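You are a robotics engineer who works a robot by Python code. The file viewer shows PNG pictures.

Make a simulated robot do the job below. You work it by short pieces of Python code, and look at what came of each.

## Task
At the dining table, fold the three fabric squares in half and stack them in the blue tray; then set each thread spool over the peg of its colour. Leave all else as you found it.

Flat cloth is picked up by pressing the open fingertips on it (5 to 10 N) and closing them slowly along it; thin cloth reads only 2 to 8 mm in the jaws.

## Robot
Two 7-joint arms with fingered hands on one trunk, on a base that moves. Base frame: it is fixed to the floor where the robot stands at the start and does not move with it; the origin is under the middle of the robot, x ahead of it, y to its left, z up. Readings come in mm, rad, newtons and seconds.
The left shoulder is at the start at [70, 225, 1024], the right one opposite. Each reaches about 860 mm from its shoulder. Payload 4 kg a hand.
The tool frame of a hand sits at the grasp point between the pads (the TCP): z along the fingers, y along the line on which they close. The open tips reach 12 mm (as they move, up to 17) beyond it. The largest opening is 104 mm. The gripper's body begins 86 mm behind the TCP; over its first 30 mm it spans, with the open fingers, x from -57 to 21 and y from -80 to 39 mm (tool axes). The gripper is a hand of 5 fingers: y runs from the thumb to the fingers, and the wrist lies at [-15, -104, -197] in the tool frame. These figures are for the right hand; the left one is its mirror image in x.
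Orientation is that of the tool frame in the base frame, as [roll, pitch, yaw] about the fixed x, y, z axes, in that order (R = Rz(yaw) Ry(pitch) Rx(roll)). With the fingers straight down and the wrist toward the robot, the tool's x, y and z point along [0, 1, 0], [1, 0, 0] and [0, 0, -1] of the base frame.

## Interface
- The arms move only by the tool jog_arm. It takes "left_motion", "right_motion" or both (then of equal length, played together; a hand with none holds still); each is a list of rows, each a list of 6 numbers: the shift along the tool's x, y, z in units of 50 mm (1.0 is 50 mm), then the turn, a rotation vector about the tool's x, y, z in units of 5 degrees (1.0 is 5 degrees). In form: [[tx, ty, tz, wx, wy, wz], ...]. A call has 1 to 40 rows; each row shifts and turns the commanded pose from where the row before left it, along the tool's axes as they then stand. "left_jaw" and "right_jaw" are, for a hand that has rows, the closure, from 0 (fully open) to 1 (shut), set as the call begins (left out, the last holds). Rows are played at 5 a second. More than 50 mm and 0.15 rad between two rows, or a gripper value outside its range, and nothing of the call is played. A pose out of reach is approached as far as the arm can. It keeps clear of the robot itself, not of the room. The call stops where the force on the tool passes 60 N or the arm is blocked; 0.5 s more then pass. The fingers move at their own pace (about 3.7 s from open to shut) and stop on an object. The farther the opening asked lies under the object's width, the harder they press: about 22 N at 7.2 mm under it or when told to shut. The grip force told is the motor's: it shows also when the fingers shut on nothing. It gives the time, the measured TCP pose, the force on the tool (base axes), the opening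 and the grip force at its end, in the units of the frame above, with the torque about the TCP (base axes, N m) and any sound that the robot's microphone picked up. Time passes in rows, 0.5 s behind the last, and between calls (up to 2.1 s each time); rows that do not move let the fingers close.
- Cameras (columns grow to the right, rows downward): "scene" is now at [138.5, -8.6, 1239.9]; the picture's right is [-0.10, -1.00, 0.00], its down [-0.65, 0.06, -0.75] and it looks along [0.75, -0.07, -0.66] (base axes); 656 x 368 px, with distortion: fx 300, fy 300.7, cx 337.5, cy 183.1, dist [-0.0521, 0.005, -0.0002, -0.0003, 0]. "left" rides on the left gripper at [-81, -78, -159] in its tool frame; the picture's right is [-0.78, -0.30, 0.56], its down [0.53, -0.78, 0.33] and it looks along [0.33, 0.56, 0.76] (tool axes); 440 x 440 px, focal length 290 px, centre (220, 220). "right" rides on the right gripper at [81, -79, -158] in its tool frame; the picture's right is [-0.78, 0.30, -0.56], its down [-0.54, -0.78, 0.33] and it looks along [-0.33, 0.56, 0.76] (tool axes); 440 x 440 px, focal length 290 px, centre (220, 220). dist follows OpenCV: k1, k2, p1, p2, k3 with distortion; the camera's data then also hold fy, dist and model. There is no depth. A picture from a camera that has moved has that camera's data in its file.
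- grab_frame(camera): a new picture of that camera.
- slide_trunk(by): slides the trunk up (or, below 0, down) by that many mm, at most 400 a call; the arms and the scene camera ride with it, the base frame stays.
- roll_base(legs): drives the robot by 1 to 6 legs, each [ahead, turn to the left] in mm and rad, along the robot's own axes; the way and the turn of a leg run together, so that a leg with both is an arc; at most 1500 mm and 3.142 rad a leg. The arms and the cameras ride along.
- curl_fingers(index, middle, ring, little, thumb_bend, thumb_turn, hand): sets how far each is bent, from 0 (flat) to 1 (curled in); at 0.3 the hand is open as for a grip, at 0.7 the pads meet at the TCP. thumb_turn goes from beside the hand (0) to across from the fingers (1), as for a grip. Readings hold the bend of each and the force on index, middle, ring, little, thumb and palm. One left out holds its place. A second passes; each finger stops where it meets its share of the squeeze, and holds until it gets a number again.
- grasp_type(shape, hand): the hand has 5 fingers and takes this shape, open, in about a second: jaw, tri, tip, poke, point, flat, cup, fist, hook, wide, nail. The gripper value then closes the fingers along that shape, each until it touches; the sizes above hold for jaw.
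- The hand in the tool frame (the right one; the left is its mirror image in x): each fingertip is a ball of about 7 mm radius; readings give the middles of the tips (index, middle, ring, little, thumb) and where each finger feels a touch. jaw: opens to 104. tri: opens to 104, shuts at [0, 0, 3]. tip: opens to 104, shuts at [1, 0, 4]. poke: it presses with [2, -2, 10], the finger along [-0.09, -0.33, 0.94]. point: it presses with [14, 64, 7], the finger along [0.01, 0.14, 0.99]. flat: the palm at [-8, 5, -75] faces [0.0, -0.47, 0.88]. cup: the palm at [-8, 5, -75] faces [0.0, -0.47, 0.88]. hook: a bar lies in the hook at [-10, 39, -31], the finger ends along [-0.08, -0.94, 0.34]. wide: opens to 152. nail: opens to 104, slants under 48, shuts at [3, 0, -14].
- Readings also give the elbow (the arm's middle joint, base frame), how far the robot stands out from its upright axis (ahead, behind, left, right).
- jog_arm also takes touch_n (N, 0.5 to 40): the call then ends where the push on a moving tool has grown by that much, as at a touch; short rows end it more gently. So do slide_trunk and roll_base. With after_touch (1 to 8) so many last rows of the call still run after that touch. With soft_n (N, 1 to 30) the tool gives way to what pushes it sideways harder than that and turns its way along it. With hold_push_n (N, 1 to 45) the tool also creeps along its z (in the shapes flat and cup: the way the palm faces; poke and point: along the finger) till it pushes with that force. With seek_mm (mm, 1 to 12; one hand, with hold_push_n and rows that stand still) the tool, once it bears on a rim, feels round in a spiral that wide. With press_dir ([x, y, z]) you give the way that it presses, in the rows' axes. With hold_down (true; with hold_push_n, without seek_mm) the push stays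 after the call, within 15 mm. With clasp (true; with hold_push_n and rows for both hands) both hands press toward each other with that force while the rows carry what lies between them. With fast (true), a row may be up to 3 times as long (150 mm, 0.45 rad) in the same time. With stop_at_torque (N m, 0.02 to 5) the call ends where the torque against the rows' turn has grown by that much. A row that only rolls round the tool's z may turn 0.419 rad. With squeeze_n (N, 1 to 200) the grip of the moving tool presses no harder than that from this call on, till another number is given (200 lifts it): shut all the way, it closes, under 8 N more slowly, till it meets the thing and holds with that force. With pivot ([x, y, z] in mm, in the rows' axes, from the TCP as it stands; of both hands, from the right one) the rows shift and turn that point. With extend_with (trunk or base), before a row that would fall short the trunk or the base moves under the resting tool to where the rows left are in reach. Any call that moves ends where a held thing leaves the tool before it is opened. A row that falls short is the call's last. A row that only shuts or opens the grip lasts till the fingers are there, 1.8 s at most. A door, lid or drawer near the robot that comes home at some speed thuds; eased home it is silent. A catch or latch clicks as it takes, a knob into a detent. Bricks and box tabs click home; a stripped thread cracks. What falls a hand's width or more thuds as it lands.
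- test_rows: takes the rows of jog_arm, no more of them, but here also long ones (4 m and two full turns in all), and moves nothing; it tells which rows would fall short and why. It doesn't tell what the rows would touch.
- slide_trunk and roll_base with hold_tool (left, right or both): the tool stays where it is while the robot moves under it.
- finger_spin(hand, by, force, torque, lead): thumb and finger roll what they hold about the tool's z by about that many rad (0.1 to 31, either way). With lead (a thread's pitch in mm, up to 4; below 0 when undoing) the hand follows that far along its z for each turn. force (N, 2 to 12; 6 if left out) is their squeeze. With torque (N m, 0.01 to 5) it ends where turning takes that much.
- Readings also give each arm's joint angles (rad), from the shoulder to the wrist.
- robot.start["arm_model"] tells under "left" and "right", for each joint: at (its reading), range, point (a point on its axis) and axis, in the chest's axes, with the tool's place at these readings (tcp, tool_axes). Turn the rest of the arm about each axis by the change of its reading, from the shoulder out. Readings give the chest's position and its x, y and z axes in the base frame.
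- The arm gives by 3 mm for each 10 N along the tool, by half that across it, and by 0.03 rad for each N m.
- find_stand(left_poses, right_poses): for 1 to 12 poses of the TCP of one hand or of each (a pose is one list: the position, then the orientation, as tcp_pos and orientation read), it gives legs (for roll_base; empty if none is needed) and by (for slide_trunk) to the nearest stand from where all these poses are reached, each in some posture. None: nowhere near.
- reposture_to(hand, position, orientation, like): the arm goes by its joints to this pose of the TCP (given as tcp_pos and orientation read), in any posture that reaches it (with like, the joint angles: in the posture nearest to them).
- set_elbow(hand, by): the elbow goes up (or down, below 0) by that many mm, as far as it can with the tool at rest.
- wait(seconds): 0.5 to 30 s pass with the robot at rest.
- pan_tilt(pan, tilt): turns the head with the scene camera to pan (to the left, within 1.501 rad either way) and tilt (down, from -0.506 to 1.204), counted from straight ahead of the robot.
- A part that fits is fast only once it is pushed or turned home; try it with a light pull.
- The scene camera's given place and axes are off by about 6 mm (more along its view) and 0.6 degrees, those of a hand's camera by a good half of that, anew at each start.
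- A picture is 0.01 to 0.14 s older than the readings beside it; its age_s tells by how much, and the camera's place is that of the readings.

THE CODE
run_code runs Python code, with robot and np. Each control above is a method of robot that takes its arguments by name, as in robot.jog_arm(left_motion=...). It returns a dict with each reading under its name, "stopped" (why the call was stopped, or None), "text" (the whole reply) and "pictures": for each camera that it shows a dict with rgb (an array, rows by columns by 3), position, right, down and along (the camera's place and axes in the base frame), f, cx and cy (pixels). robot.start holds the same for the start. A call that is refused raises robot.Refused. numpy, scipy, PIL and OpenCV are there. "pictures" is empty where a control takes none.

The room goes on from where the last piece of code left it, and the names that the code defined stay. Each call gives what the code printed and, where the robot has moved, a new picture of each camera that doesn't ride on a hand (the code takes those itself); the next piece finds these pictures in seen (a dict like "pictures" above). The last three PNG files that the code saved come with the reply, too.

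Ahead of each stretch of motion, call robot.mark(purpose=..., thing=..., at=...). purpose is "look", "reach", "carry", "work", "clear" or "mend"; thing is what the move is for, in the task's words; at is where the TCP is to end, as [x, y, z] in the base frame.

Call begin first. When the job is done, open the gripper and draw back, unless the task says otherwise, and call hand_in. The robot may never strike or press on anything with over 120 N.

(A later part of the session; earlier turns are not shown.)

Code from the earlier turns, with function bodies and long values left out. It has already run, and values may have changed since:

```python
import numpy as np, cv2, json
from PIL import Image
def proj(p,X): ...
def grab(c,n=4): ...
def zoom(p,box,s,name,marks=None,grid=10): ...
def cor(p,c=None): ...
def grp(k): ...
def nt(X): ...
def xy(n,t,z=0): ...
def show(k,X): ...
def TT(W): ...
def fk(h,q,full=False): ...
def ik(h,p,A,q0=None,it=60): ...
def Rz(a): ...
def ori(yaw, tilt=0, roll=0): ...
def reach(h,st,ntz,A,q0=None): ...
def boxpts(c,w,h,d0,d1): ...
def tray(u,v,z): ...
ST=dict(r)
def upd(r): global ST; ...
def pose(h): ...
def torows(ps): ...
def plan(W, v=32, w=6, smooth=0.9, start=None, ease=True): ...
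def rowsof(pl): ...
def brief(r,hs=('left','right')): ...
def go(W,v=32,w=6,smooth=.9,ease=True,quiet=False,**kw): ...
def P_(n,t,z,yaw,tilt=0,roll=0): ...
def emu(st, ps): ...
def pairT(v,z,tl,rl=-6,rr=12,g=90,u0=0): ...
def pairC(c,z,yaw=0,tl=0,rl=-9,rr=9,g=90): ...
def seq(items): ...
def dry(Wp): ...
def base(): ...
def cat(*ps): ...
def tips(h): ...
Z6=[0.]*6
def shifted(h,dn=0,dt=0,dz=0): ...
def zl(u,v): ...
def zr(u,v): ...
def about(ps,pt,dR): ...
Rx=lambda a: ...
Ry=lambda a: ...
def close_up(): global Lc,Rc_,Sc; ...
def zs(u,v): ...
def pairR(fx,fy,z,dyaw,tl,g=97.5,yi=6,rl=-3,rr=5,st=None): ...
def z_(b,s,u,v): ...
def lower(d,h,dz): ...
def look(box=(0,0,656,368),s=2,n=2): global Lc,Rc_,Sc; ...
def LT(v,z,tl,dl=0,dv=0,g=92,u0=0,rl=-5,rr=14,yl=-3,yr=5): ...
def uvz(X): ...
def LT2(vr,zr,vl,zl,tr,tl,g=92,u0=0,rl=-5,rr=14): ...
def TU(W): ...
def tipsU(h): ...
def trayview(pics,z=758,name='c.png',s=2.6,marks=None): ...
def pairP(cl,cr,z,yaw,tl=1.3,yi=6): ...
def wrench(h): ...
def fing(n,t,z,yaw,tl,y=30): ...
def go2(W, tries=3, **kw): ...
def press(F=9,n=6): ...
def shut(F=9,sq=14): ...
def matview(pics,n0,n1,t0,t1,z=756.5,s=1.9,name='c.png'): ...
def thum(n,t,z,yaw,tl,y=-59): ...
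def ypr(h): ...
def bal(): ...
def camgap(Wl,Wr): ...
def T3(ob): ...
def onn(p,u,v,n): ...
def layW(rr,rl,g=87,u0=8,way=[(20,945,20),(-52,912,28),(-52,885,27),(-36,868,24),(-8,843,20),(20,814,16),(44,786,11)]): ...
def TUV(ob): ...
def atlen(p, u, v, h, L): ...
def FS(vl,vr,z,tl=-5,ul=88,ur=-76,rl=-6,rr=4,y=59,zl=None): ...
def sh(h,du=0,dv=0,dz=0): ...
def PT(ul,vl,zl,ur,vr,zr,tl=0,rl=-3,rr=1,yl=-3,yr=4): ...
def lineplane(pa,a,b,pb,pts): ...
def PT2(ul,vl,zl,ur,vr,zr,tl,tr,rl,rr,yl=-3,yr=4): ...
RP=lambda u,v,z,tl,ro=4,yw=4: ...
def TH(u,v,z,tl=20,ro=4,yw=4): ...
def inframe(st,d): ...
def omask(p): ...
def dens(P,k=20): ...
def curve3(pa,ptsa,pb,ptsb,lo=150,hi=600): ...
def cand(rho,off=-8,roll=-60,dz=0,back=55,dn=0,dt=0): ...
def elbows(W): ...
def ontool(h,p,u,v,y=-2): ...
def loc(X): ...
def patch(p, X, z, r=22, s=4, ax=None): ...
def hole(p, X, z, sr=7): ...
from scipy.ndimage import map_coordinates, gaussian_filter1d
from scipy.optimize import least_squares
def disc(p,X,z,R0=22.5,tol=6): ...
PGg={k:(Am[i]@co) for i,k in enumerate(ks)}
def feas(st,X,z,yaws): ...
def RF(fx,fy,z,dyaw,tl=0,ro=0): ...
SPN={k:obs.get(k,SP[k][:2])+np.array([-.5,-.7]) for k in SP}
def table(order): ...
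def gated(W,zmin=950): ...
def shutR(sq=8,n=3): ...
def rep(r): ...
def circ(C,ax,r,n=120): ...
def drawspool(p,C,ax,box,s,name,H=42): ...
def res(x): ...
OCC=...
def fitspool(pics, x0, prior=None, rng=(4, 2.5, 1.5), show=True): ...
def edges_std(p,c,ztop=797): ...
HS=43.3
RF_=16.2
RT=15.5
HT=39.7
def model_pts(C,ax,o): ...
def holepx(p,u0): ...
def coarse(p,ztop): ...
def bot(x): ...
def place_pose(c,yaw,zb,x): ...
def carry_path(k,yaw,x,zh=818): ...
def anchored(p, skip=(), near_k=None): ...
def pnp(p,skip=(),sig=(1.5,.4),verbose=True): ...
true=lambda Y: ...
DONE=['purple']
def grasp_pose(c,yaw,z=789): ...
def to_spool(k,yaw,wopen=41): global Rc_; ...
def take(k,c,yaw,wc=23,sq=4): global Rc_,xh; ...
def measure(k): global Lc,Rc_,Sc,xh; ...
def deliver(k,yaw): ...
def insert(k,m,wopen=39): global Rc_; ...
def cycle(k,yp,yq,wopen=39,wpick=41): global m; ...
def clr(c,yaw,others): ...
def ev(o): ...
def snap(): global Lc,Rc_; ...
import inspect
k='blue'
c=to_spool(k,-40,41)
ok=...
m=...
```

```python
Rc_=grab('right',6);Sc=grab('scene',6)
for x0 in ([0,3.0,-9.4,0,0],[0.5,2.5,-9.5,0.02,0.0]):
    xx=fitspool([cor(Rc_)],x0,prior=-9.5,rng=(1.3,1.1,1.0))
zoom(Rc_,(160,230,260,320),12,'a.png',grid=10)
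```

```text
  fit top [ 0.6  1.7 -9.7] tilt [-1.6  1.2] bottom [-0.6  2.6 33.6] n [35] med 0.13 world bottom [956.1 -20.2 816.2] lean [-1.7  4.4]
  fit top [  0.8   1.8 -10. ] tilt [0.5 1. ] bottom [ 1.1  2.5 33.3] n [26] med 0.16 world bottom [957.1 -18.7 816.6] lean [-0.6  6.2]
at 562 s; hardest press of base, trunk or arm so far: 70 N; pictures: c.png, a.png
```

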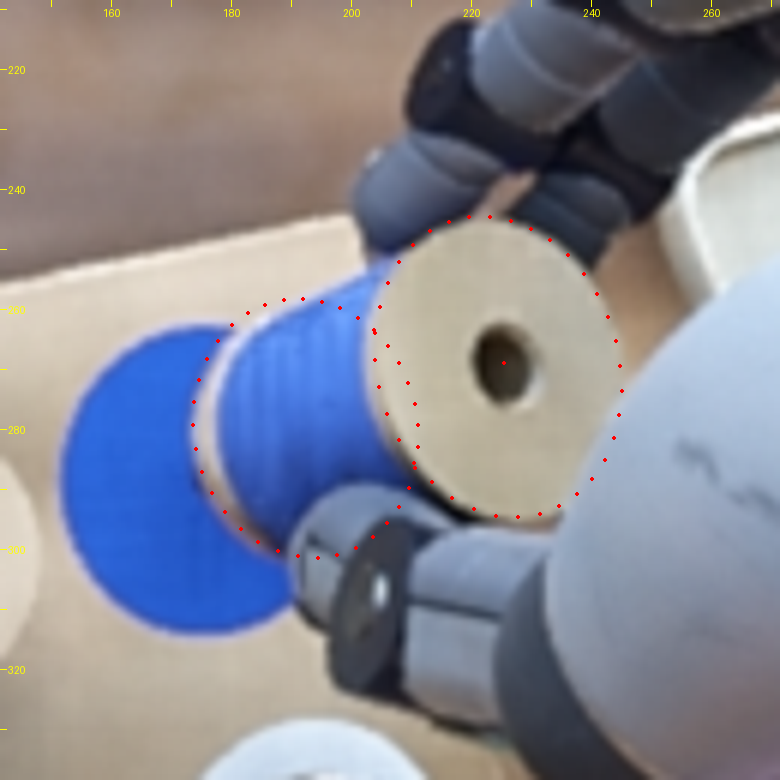

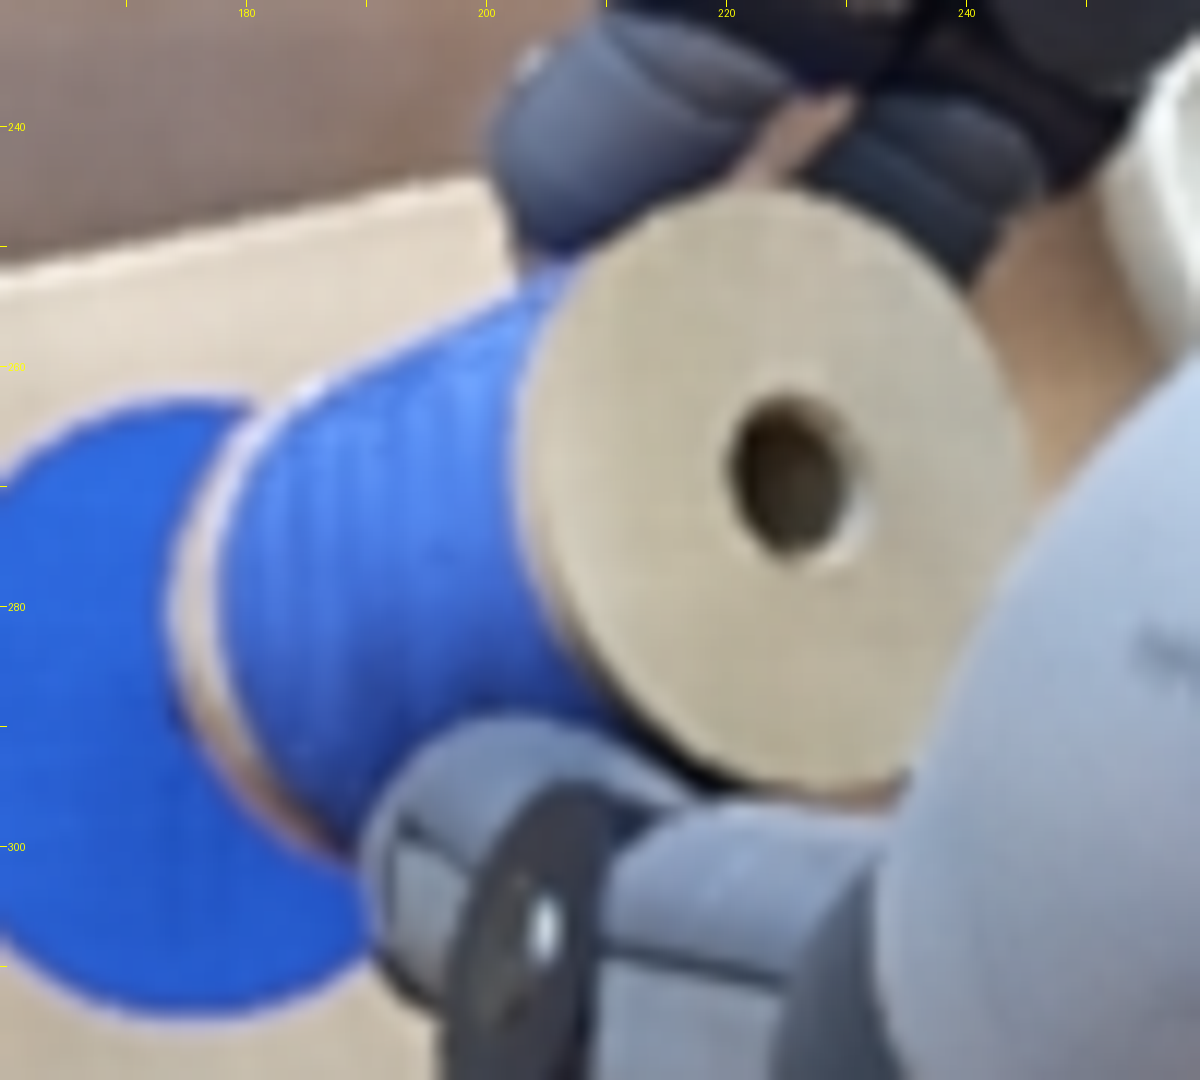

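```python
p=cor(Rc_);P0,A=pose('right');im=p['rgb'].astype(np.float32);bl=im[...,2]-im[...,0]
x=np.array([0.7,1.8,-9.8,-0.01,0.0])
def CA(x): ax=A@np.r_[x[3:],1];return P0+A@x[:3],ax/np.linalg.norm(ax)
tp=np.array(ST['right_fingertips']);yc=((tp[0,1]+tp[1,1])/2-17.7+tp[4,1]+22.1)/2;print('yc',yc,RF_,RT,HS,HT)
for it in range(3):
    C,ax=CA(x);Pm,Nm,Tm,kind=model_pts(C,ax,np.array(p['position']));uv=proj(p,Pm);tg=proj(p,Pm+Tm)-uv;tg/=np.linalg.norm(tg,axis=1)[:,None]
    nr=np.stack([tg[:,1],-tg[:,0]],1);nr*=np.sign(((proj(p,Pm+Nm)-uv)*nr).sum(1))[:,None];obs=[];ss=np.arange(-3.5,3.51,.25)
    for i in range(len(uv)):
        if cv2.pointPolygonTest(OCC,tuple(map(float,uv[i])),True)>-2.5: continue
        q=uv[i]+ss[:,None]*nr[i]
        if kind[i]==0: 
            if q[14,0]<209: continue
            g=-gaussian_filter1d(map_coordinates(im.mean(2),[q[:,1],q[:,0]],order=1),2,order=1)
        else:
            g=gaussian_filter1d(map_coordinates(bl,[q[:,1],q[:,0]],order=1),2,order=1)*(1 if kind[i]==1 else -1)
        g[:3]=0;g[-3:]=0;k_=g.argmax()
        if g[k_]>3.5 and 3<k_<len(ss)-4: obs.append((i,q[k_],nr[i],kind[i]))
    def res(x):
        C,ax=CA(x);U=proj(p,model_pts(C,ax,np.array(p['position']))[0])
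        return np.array([(U[i]-q)@n for i,q,n,_ in obs]+list(2*(proj(p,[C])[0]-np.array([225.3,269.])))+[(x[1]+x[4]*(3-x[2])-yc)*.8,(x[2]+9.4)*.6])
    s=least_squares(res,x,x_scale=[1,1,1,.02,.02],loss='soft_l1',f_scale=.5);x=s.x
    print(x[:3].round(1),np.degrees(x[3:]).round(1),bot(x)[0].round(1),[(kk,sum(o[3]==kk for o in obs),np.round(np.mean([f for f,o in zip(s.fun,obs) if o[3]==kk] or [0]),2)) for kk in range(5)])
C,ax=CA(x);print(nt(C+HS*ax).round(1),np.degrees(nt(ax)[:2]).round(1),PGg['blue'])
ps,_=pnp(Sc,skip=[k for k in DONE])
u=proj(ps,[C+20*ax])[0].astype(int)
a=drawspool(p,C,ax,(160,220,260,320),8,None,H=HS);b=drawspool(ps,C,ax,(u[0]-25,u[1]-18,u[0]+25,u[1]+32),16,None,H=HS)
Image.fromarray(np.hstack([np.array(a),np.array(b)])).save('a.png')
```

```text
yc 1.7750000000000021 16.2 15.5 43.3 39.7
[-0.1  2.2 -9.2] [-0.7  0.1] [-0.6  2.3 34.1] [(0, np.int64(11), np.float64(0.06)), (1, np.int64(16), np.float64(-0.33)), (2, np.int64(8), np.float64(0.1)), (3, np.int64(0), np.float64(0.0)), (4, np.int64(11), np.float64(0.58))]
[-0.   2.2 -9.2] [-0.8  0. ] [-0.6  2.2 34.1] [(0, np.int64(12), np.float64(0.06)), (1, np.int64(16), np.float64(-0.32)), (2, np.int64(8), np.float64(0.1)), (3, np.int64(0), np.float64(0.0)), (4, np.int64(10), np.float64(0.59))]
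[-0.   2.2 -9.2] [-0.8  0.1] [-0.6  2.2 34.1] [(0, np.int64(12), np.float64(0.06)), (1, np.int64(16), np.float64(-0.31)), (2, np.int64(8), np.float64(0.09)), (3, np.int64(0), np.float64(0.0)), (4, np.int64(10), np.float64(0.61))]
[955.8 -19.9 815.7] [-2.2  5.7] [955.82 -23.31 769.18]
  pnp scene d [ 0.3 -0.  -0.4] rot [ 0.03  0.05 -0.12] px 0.1 4
at 562 s; hardest press of base, trunk or arm so far: 70 N; pictures: a.png
```

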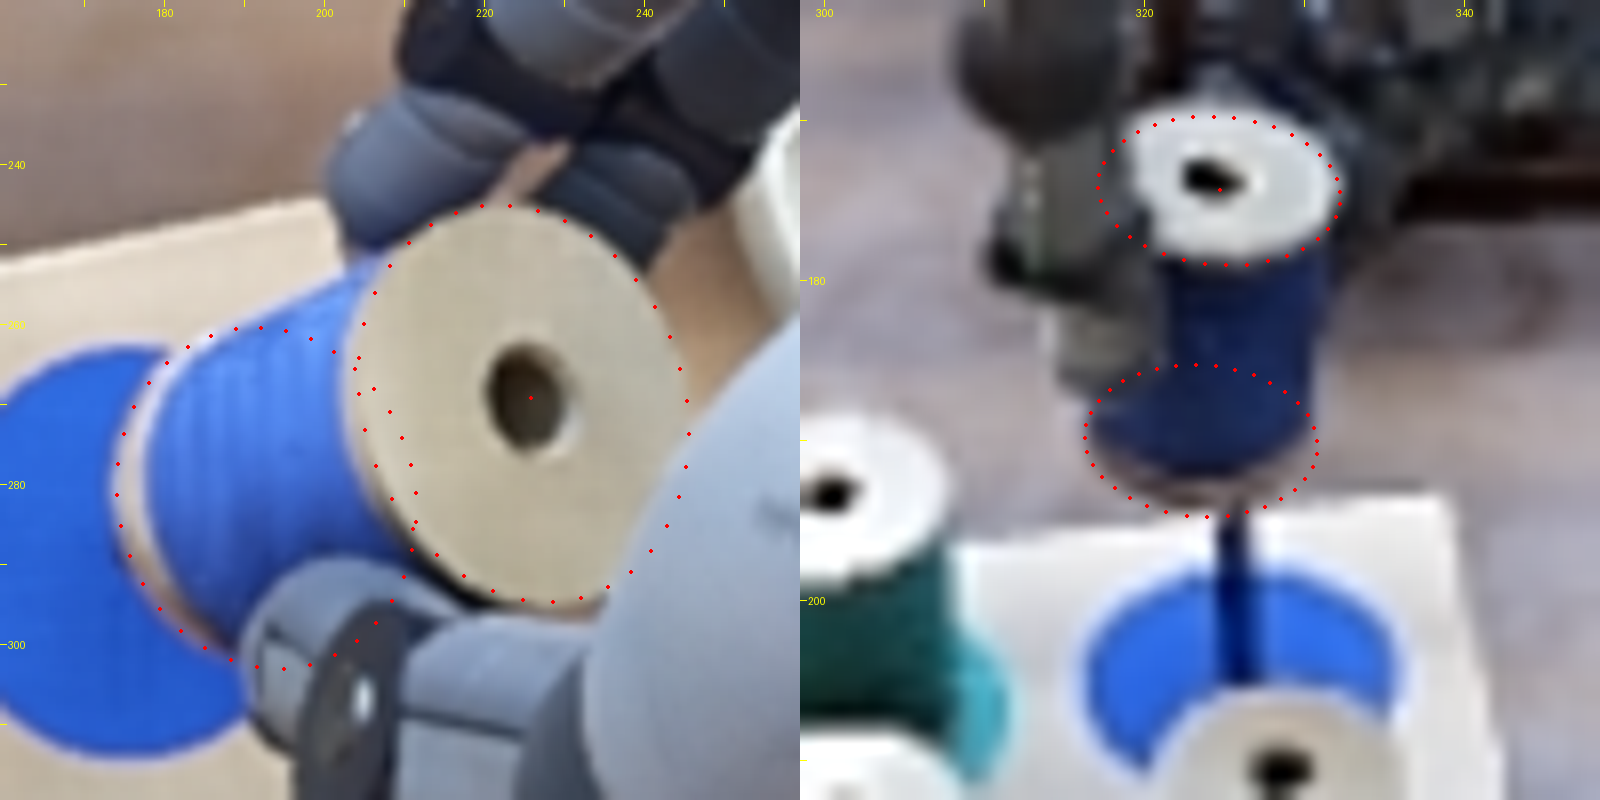

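```python
xh=x.copy()
def insert2(k,c,yaw,wopen=39,zh=811):
    global Rc_
    W={'right':[place_pose(c,yaw,zh,xh),place_pose(c,yaw,769.8,xh)]}
    if not gated(W): return False
    robot.mark(purpose='carry',thing=k+' thread spool',at=list(map(float,W['right'][-1][0])))
    r=go(W,v=[3,6.5],w=2.5,smooth=.5,quiet=True,touch_n=6);rep(r)
    Rc_=grab('right',4);x2=fitspool([cor(Rc_)],xh,prior=xh[2],rng=(2.5,1.5,1.3))
    u_now=holepx(cor(Rc_),(225,267));P0,A=pose('right');u_exp=proj(cor(Rc_),[P0+A@xh[:3]])[0]
    zleft=nt(P0)[2]-nt(W['right'][-1][0])[2];print('  hole moved px',(u_now-u_exp).round(1),'short by',round(zleft,1))
    if np.linalg.norm(u_now-u_exp)>7 or zleft>3: return False
    robot.mark(purpose='clear',thing=k+' thread spool',at=list(map(float,shifted('right',0,0,34)[0])))
    r=upd(robot.jog_arm(right_motion=[Z6],right_jaw=1-wopen/104));rep(r);DONE.append(k);return True
c=PGg['blue'][:2]-np.array([.8,.4])
print(nt(pose('right')[0]).round(1),[nt(place_pose(c,-35,z,xh)[0]).round(1) for z in(811,769.8)])
```

```text
[955.3 -21.9 849.8] [array([953.3, -22.3, 845.1]), array([953.3, -22.3, 803.9])]
at 562 s; hardest press of base, trunk or arm so far: 70 N; pictures: none, as the robot has not moved
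```

```python
ok=insert2('blue',c,-35);print(ok);snap()
```

```text
right elbow lowest [ 804. -283.  998.    0.] end [ 804. -283.  998.    0.] q [ 1.37  0.58 -1.46  1.69  0.81 -1.87  1.98]
t 564.3 None nt [953.8 -22.9 803.4] w 24.8 g 3.8 ff [0.9, 2.8, 0.1, 0.1, 3.5, 0.0] F [-2.2, 0.0, 1.1] [[9.0, 17.9, 4.1], [-8.9, 18.6, 3.7], [-0.5, -20.3, 3.0]] ['right_touch: [[5.2, 14.6, 3.8], [-7.7, 15.0, 4.6], -, -, [-0.8, -14.4, 2.9]]']
  fit top [-0.4  2.6 -9. ] tilt [-1.8 -0.2] bottom [-1.7  2.4 34.3] n [49] med 0.22 world bottom [955.  -25.3 769.1] lean [-0.7 -0.8]
  hole moved px [-0.4 -0.3] short by -0.5
t 565.8 None nt [953.9 -22.8 803.8] w 38.1 g 0.0 ff [0.0, 0.0, 0.1, 0.0, 0.0, 0.0] F [-2.3, -0.1, 1.2] [[8.9, 27.1, 3.3], [-8.3, 27.2, 3.7], [-0.1, -27.1, 3.1]] []
True
at 566 s; hardest press of base, trunk or arm so far: 70 N; pictures: scene, c.png, b.png
```

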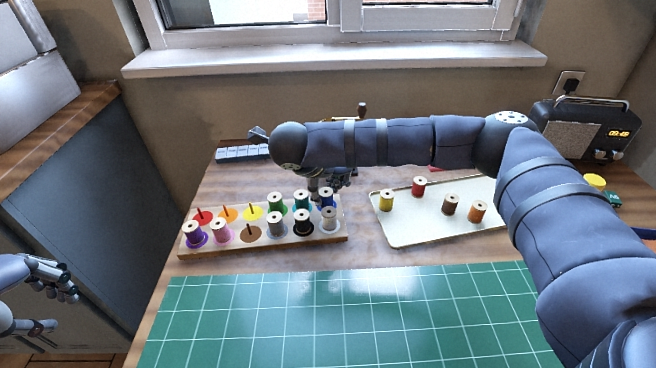

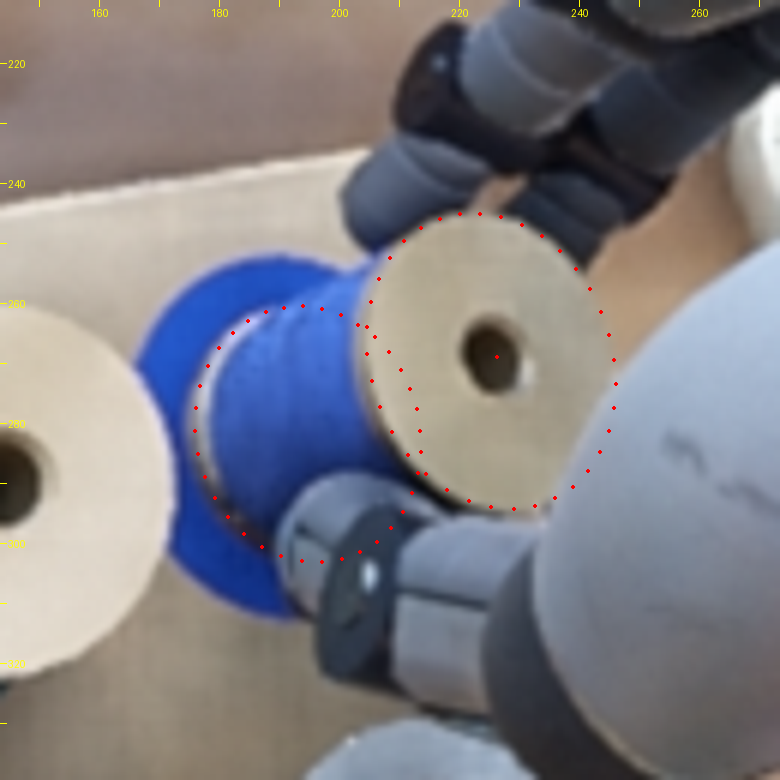

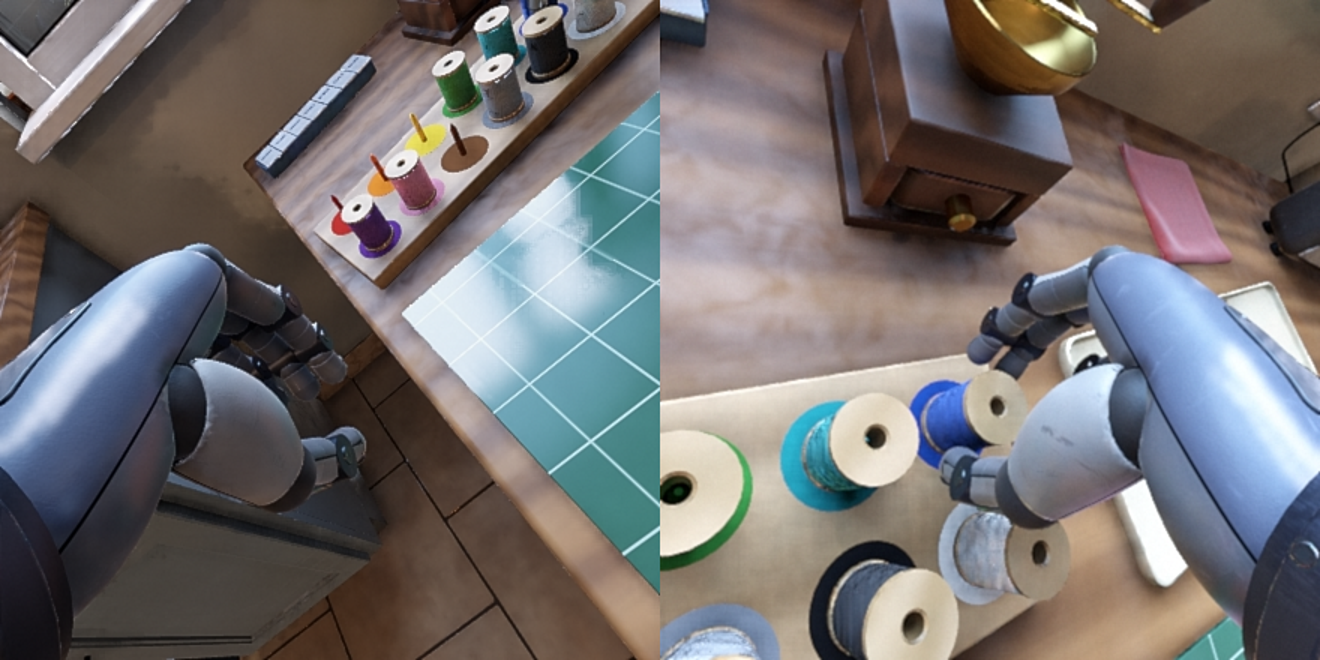

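```python
def cycle(k,yp,yq,wopen=39,wpick=41):
    global m
    print('==',k)
    c=to_spool(k,yp,wpick)
    if c is None or np.linalg.norm(c-SPN[k])>4: print('STOP at hover');return False
    if not take(k,c,yp) or np.degrees(np.linalg.norm(xh[3:]))>4.5: print('STOP at grip');return False
    m=deliver(k,yq)
    if m is None or np.linalg.norm(m[0])>4 or abs(m[1]-817)>5: print('STOP over peg');return False
    Image.open('c.png').save('d.png')
    if not insert(k,m,wopen): print('STOP at insert');return False
    return True
POFF=np.array([-1.6,1.5])
ok=cycle('brown',-5,20);print(ok);snap()
```

```text
== brown
   right elbow lowest [ 808. -284. 1034.    0.] end [ 613. -534. 1052.    0.] q [ 1.5   1.59 -1.62  2.1   0.93 -1.13  1.12]
t 568.9 None nt [ 932.1 -304.8  820.5] w 39.4 g 0.1 ff [0.0, 0.1, 0.0, 0.1, 0.0, 0.1] F [-1.2, 1.0, 0.6] [[9.3, 28.0, 4.4], [-8.3, 27.2, 3.7], [-0.3, -28.7, 2.7]] []
  elbow [ 612. -533. 1052.] [1.445, 1.587, -1.566, 2.086, 0.935, -1.127, 1.117]
  hole (array([ 934.65, -303.34]), np.float32(7.5926375)) [0.3 1.1]
  at [-0.  -0.6  0.6]
t 571.5 None nt [ 931.3 -304.1  789.7] w 24.8 g 3.6 ff [1.4, 2.3, 0.0, 0.0, 3.3, 0.0] F [-0.6, 1.5, 1.5] [[8.4, 17.5, 4.0], [-8.2, 19.4, 3.8], [-0.1, -21.3, 2.9]] ['right_touch: [[4.9, 14.3, 3.7], [-6.9, 13.2, 3.4], -, -, [-0.6, -15.2, 3.6]]']
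  fit top [  1.8  -0.2 -10.8] tilt [-1.1  3.3] bottom [ 1.   2.3 32.4] n [51] med 0.19 world bottom [ 933.7 -303.4  757.3] lean [ 3.3 -1.5]
   right elbow lowest [ 812. -221. 1041.    0.] end [ 812. -221. 1041.    0.] q [ 1.53  0.4  -1.52  1.72  0.97 -1.46  1.36]
t 576.0 None nt [880.8 139.1 849.8] w 24.5 g 3.9 ff [0.8, 2.4, 0.1, 0.1, 2.8, 0.0] F [1.2, 1.4, 2.6] [[8.4, 17.8, 4.4], [-8.8, 18.2, 4.0], [0.3, -20.7, 2.7]] ['right_touch: [[5.3, 13.3, 3.4], [-8.4, 13.5, 4.6], -, -, [-1.5, -15.4, 2.4]]']
  fit top [  1.1   0.3 -10.7] tilt [-2.5  2.4] bottom [-0.8  2.1 32.5] n [45] med 0.2 world bottom [881.  139.1 817.2] lean [-0.5 -1.5]
  pnp right d [ 1.7 -1.3  0.4] rot [-0.14 -0.14 -0.08] px 0.05 [('red', [-2.2, 1.5]), ('orange', [-2.2, 1.5]), ('brown', [-2.1, 1.6])]
  stereo shift [ 1.1 -0.5 -1.8] [0.1, 0.1]
  bottom [883.4 137.4 816.5] correction [-2.  1.] lean [-0.4 -1.6]
t 578.6 None nt [878.3 140.2 803.8] w 24.5 g 3.6 ff [0.7, 2.6, 0.0, 0.0, 3.7, 0.0] F [-1.1, 0.4, 1.1] [[8.6, 16.8, 3.5], [-9.5, 18.3, 4.6], [-0.6, -21.2, 3.1]] ['right_touch: [[5.7, 12.2, 4.0], [-8.4, 13.6, 4.3], -, -, [-2.0, -15.8, 2.7]]']
  fit top [-0.   1.5 -9.4] tilt [-1.4  1.2] bottom [-1.1  2.4 33.9] n [54] med 0.14 world bottom [878.8 140.  769.8] lean [-2.  -0.8]
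  hole moved px [ 0.5 -0.2] short by 0.7
t 580.1 None nt [878.5 140.3 802.8] w 39.1 g 0.0 ff [0.0, 0.0, 0.0, 0.0, 0.0, 0.0] F [-0.5, 1.0, -0.5] [[8.5, 26.7, 3.6], [-8.2, 25.4, 3.9], [-0.1, -27.5, 3.2]] []
True
at 580 s; hardest press of base, trunk or arm so far: 70 N; pictures: scene, d.png, c.png, b.png
```

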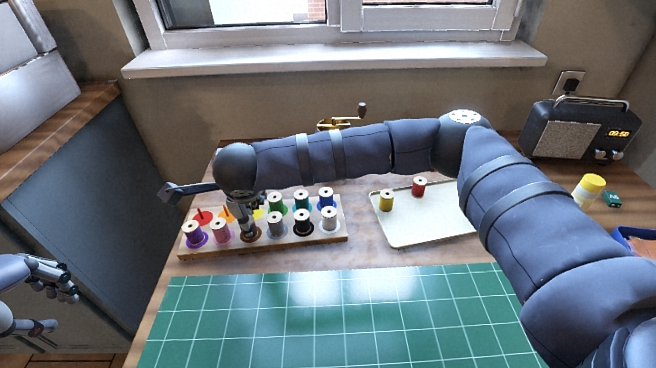

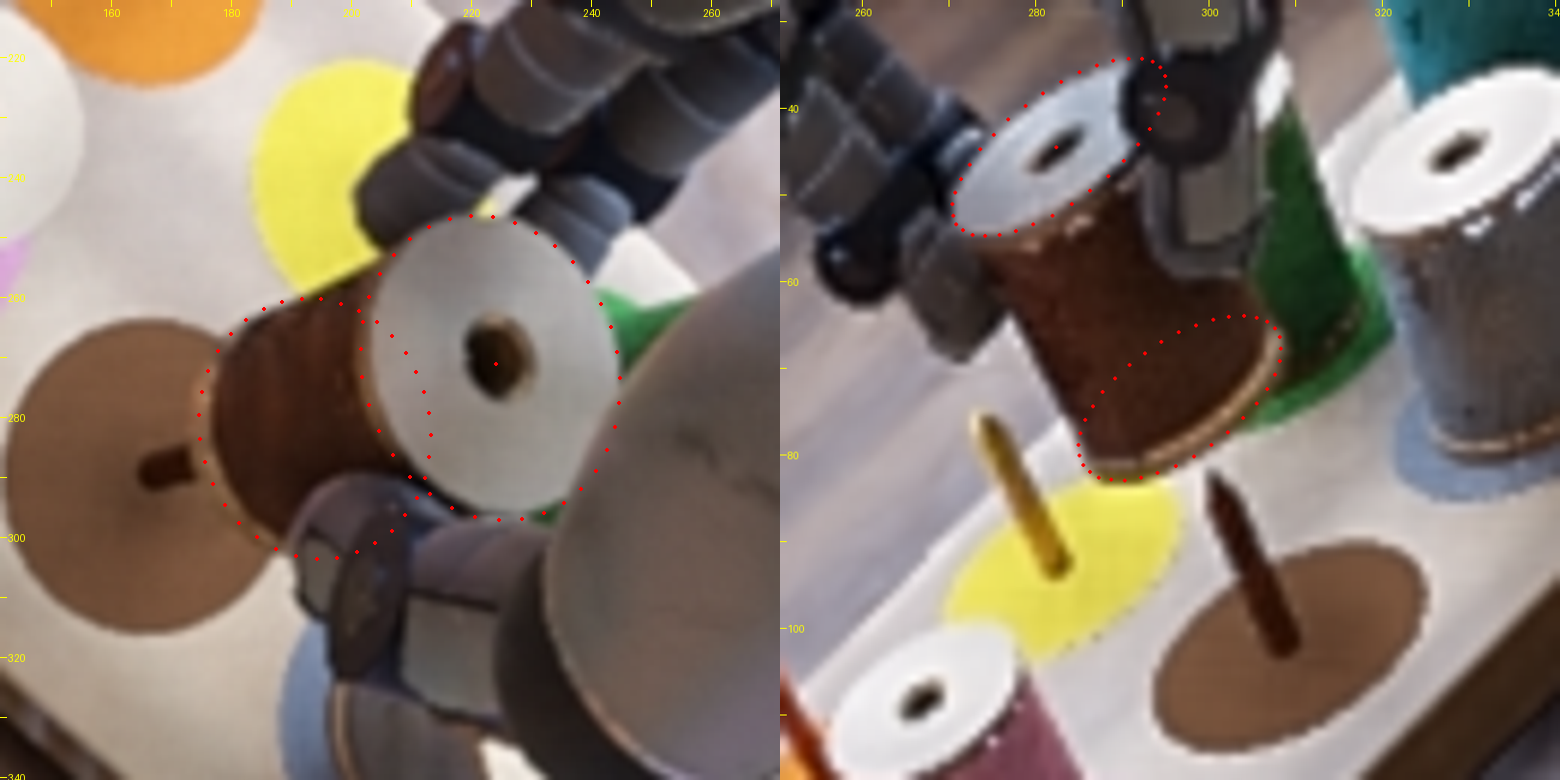

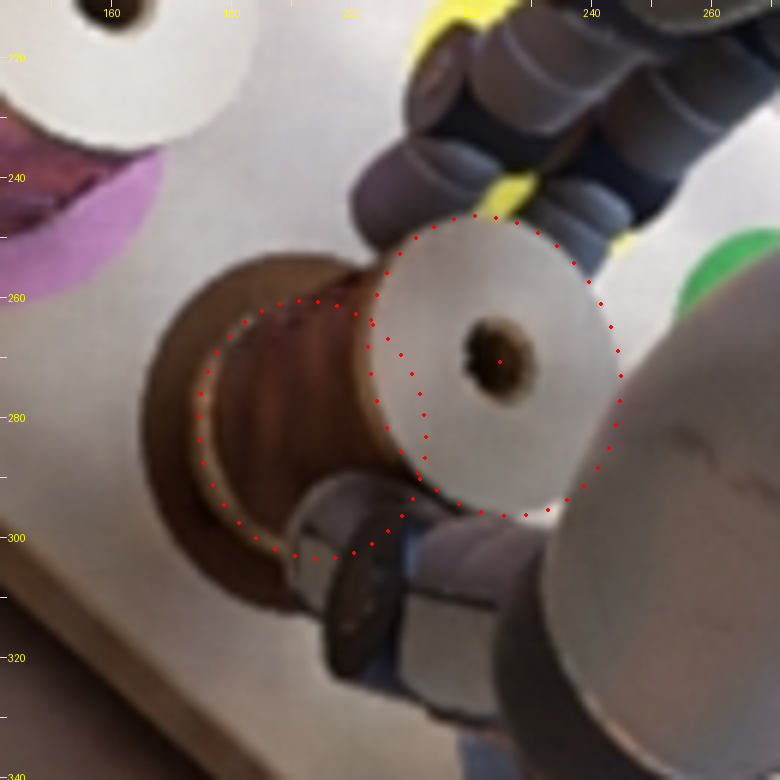

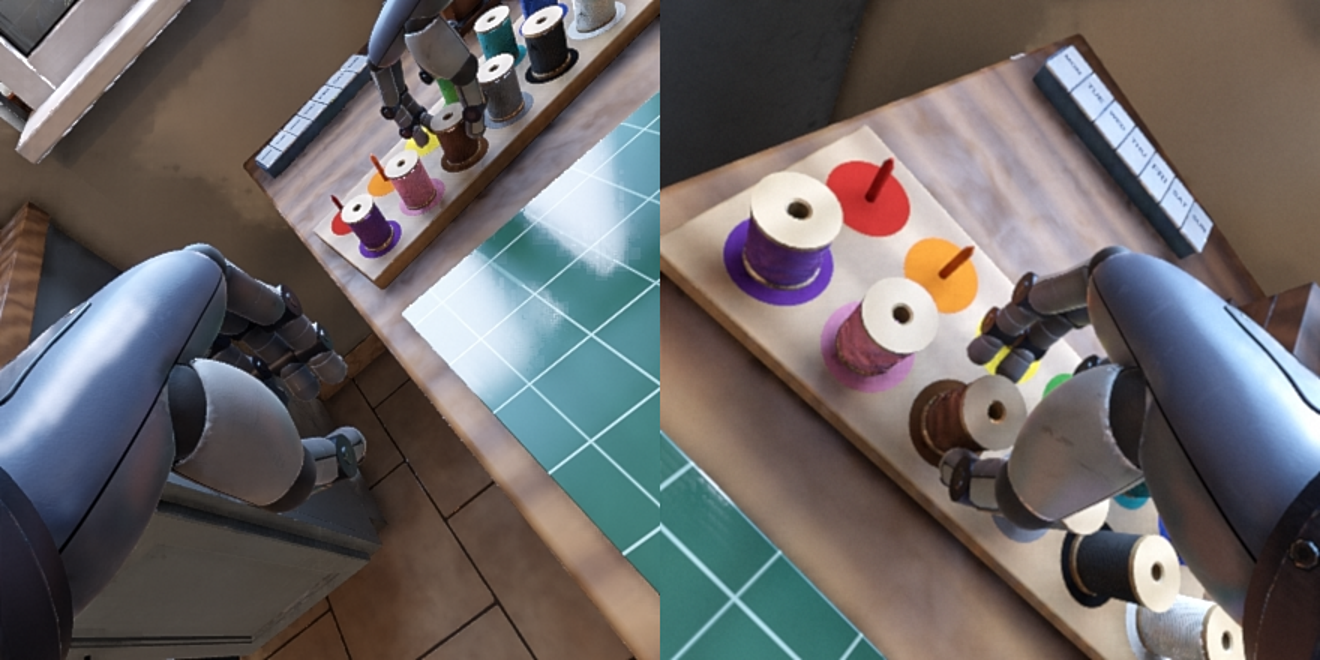

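```python
POFF=np.array([-3.0,2.1])
ok=cycle('yellow',5,45);print(ok);snap()
```

```text
== yellow
   right elbow lowest [ 812. -220. 1036.    0.] end [ 715. -465. 1044.    0.] q [ 1.51  1.21 -1.61  2.03  0.9  -1.22  1.23]
t 583.0 None nt [ 953.3 -162.4  820.4] w 40.5 g 0.0 ff [0.0, 0.0, 0.1, 0.1, 0.0, 0.0] F [-0.9, 0.3, 0.0] [[9.1, 28.0, 3.8], [-8.0, 26.5, 4.1], [-0.1, -27.5, 3.2]] []
  elbow [ 713. -465. 1042.] [1.496, 1.215, -1.595, 2.018, 0.906, -1.222, 1.213]
  hole (array([ 955.3 , -161.02]), np.float32(7.8769836)) [-0.9  0.3]
  at [-0.2 -0.1 -0.4]
t 585.8 None nt [ 952.3 -161.8  788.8] w 24.1 g 2.9 ff [1.2, 2.3, 0.0, 0.0, 3.2, 0.0] F [-1.1, 1.0, 0.6] [[7.9, 19.0, 4.4], [-8.9, 17.9, 4.0], [0.4, -22.7, 2.6]] ['right_touch: [[7.0, 13.5, 4.1], [-6.7, 14.4, 4.2], -, -, [1.0, -15.2, 2.5]]']
  fit top [ 0.6  2.4 -8.4] tilt [0.9 1.1] bottom [ 1.3  3.2 34.9] n [55] med 0.06 world bottom [ 955.3 -160.5  753.9] lean [1.  0.6]
   right elbow lowest [ 717. -463. 1042.    0.] end [ 813. -241. 1052.    0.] q [ 1.56  0.46 -1.57  1.53  1.14 -1.09  0.75]
t 589.5 None nt [936.  143.6 853.4] w 24.1 g 4.2 ff [1.4, 2.1, 0.1, 0.1, 3.4, 0.1] F [-0.4, 0.8, 0.9] [[7.9, 19.0, 4.4], [-8.9, 17.9, 4.0], [0.4, -22.7, 2.6]] ['right_touch: [[6.8, 12.4, 4.1], [-5.4, 14.3, 4.3], -, -, [1.1, -15.8, 2.8]]']
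  fit top [ 0.6  2.6 -8.7] tilt [-0.9 -0. ] bottom [-0.1  2.5 34.6] n [51] med 0.11 world bottom [938.  144.4 818.8] lean [ 0.7 -2.2]
  pnp right d [ 2.6 -1.8  0.3] rot [-0.16 -0.2  -0.12] px 0.05 [('red', [-3.1, 2.0]), ('orange', [-3.1, 2.0])]
  no discs left
  stereo shift [-1.4 -0.1  1.7] [0.1, 0.1]
  bottom [939.8 142.5 820.1] correction [1.5 1.3] lean [ 0.9 -2.3]
t 592.3 None nt [937.8 144.6 802.9] w 25.2 g 4.1 ff [0.8, 1.7, 0.0, 0.1, 2.9, 0.1] F [1.5, -0.9, -0.2] [[7.9, 19.0, 4.4], [-8.9, 17.9, 4.0], [0.4, -22.7, 2.6]] ['right_touch: [[7.4, 12.9, 3.8], [-6.1, 12.7, 3.8], -, -, [0.9, -16.6, 2.8]]']
  fit top [ 0.4  2.2 -9.1] tilt [1.3 0.6] bottom [ 1.4  2.6 34.1] n [53] med 0.11 world bottom [938.7 146.6 768.7] lean [-0.5 -0. ]
  hole moved px [0.4 0.8] short by -0.2
t 593.7 None nt [937.8 144.7 802.7] w 37.7 g 0.1 ff [0.0, 0.0, 0.1, 0.1, 0.0, 0.1] F [1.8, 0.0, -0.4] [[7.8, 26.0, 4.4], [-9.0, 27.4, 4.2], [-0.4, -27.4, 3.2]] []
True
at 594 s; hardest press of base, trunk or arm so far: 70 N; pictures: scene, d.png, c.png, b.png
```

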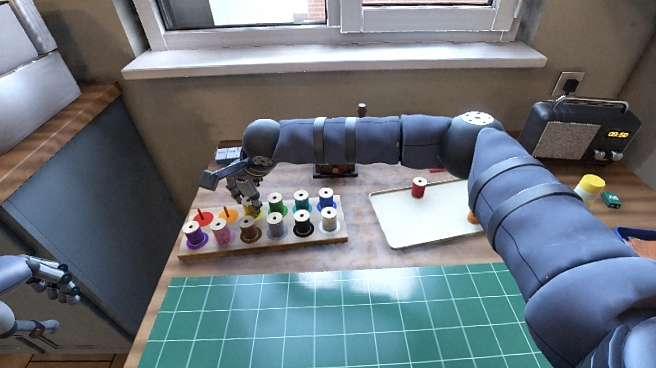

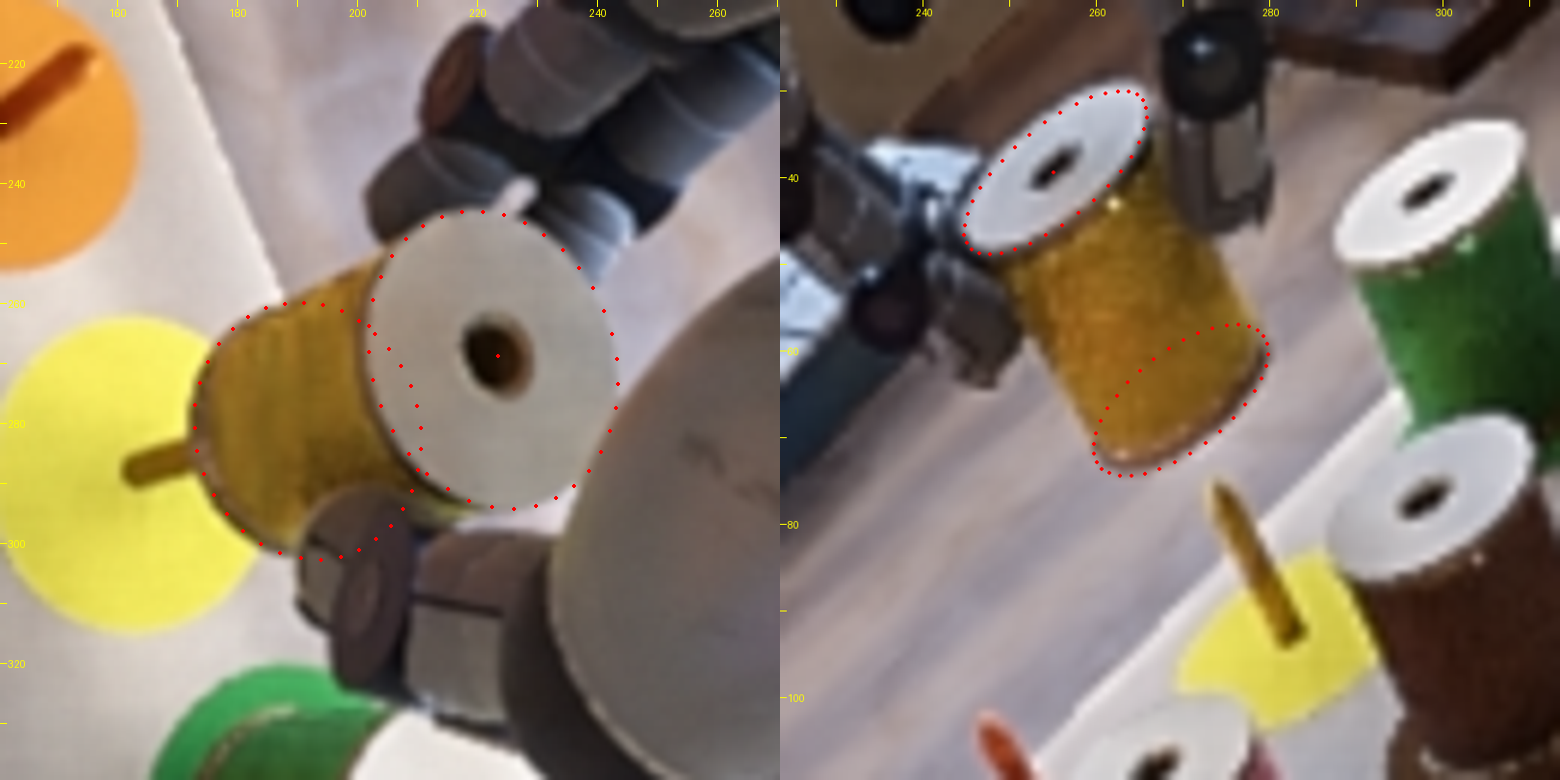

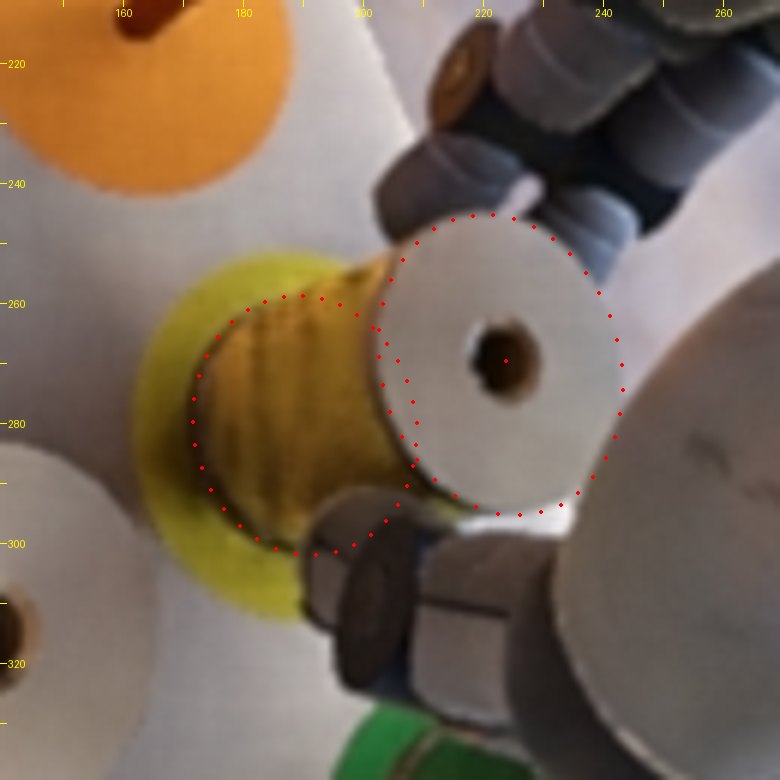

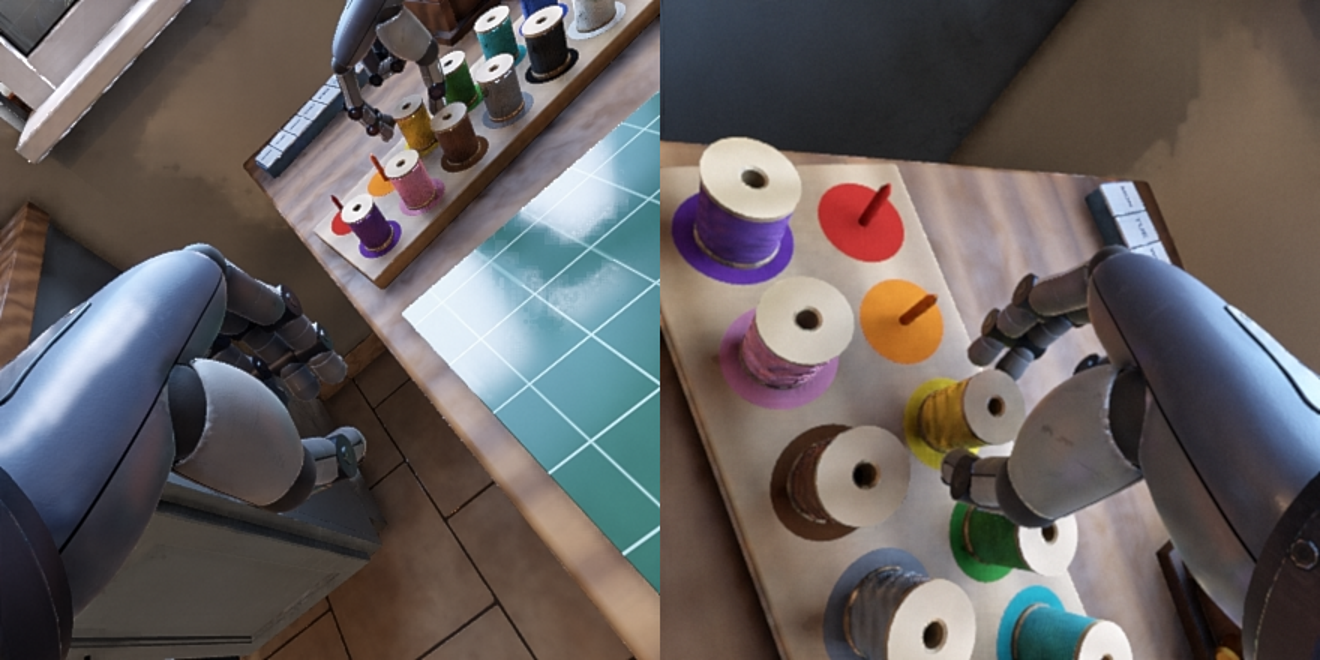

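```python
src=inspect.getsource(measure).replace("pl,_=pnp(Lc,skip=DONE,verbose=False)","pl,Tl=pnp(Lc,skip=DONE,verbose=False)").replace("if max(rs)<.6 and","if np.any(Tl[0]) and max(rs)<.6 and")
exec(src)
ok=cycle('orange',-5,45);print(ok);snap()
```

```text
== orange
   right elbow lowest [ 812. -239. 1035.    0.] end [ 556. -552. 1059.    0.] q [ 1.48  1.77 -1.63  2.13  0.97 -1.03  1.  ]
t 597.8 None nt [ 905.5 -358.6  819.1] w 39.1 g 0.1 ff [0.1, 0.0, 0.1, 0.0, 0.0, 0.1] F [-1.7, -0.9, -3.1] [[8.4, 26.9, 3.6], [-9.0, 27.4, 4.2], [-0.3, -28.9, 2.6]] []
  elbow [ 555. -552. 1054.] [1.513, 1.77, -1.644, 2.114, 0.99, -1.035, 0.977]
  hole (array([ 908.05, -356.8 ]), np.float32(7.848315)) [0.6 0.6]
  at [ 0.2  0.5 -0.5]
t 600.4 None nt [ 905.  -356.8  788.9] w 25.8 g 2.8 ff [1.2, 1.6, 0.1, 0.1, 2.6, 0.0] F [-0.4, -1.4, -3.6] [[9.3, 18.9, 4.2], [-9.1, 20.0, 4.1], [0.3, -21.4, 2.9]] ['right_touch: [[5.7, 14.0, 4.5], [-5.8, 14.6, 4.3], -, -, [0.4, -15.1, 2.8]]']
  fit top [ 0.2  3.4 -8.1] tilt [-1.6 -0.4] bottom [-1.1  3.1 35.2] n [50] med 0.16 world bottom [ 908.  -358.1  753.7] lean [-0.6 -1.5]
   right elbow lowest [ 811. -195. 1043.    0.] end [ 811. -195. 1043.    0.] q [ 1.54  0.32 -1.54  1.39  1.12 -1.07  0.77]
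t 605.5 None nt [930.4 199.3 850.1] w 25.5 g 3.0 ff [1.3, 1.7, 0.0, 0.1, 2.8, 0.0] F [-0.7, -1.6, -2.8] [[9.3, 18.9, 4.2], [-9.3, 20.4, 5.5], [0.8, -22.3, 3.6]] ['right_touch: [[6.3, 13.9, 4.5], [-6.0, 14.5, 4.5], -, -, [0.9, -15.8, 3.0]]']
  fit top [-0.9  3.1 -8.2] tilt [ 1.2 -0.9] bottom [-0.   2.4 35.1] n [46] med 0.13 world bottom [931.7 201.7 815. ] lean [-2.2  1.4]
  pnp right d [ 3.2 -1.9  0.5] rot [-0.12 -0.2  -0.14] px 0.06 [('red', [-3.8, 2.0])]
  no discs left
  stereo shift [-1.8 -0.3  2.3] [0.3, 0.3]
  bottom [935.  199.6 815.5] correction [ 1.5 -0.1] lean [-2.   1.2]
t 608.0 None nt [932. 200. 805.] w 25.8 g 3.0 ff [1.2, 1.6, 0.0, 0.0, 2.7, 0.0] F [1.7, 0.6, 1.3] [[9.3, 18.9, 4.2], [-9.3, 20.4, 5.5], [1.3, -21.9, 2.2]] ['right_touch: [[6.4, 14.4, 4.0], [-7.4, 14.9, 3.8], -, -, [0.9, -15.4, 4.0]]']
  fit top [-1.3  3.2 -8.4] tilt [ 0.8 -1.1] bottom [-0.6  2.4 34.9] n [51] med 0.11 world bottom [933.7 202.  770.1] lean [-2.1  1. ]
  hole moved px [0.5 0. ] short by 0.6
t 609.3 None nt [932.2 199.1 804.8] w 38.4 g 0.1 ff [0.0, 0.0, 0.0, 0.0, 0.1, 0.1] F [1.1, 0.3, 2.0] [[8.5, 26.4, 3.6], [-8.8, 27.2, 3.5], [0.0, -27.8, 3.1]] []
True
at 609 s; hardest press of base, trunk or arm so far: 70 N; pictures: scene, d.png, c.png, b.png
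```

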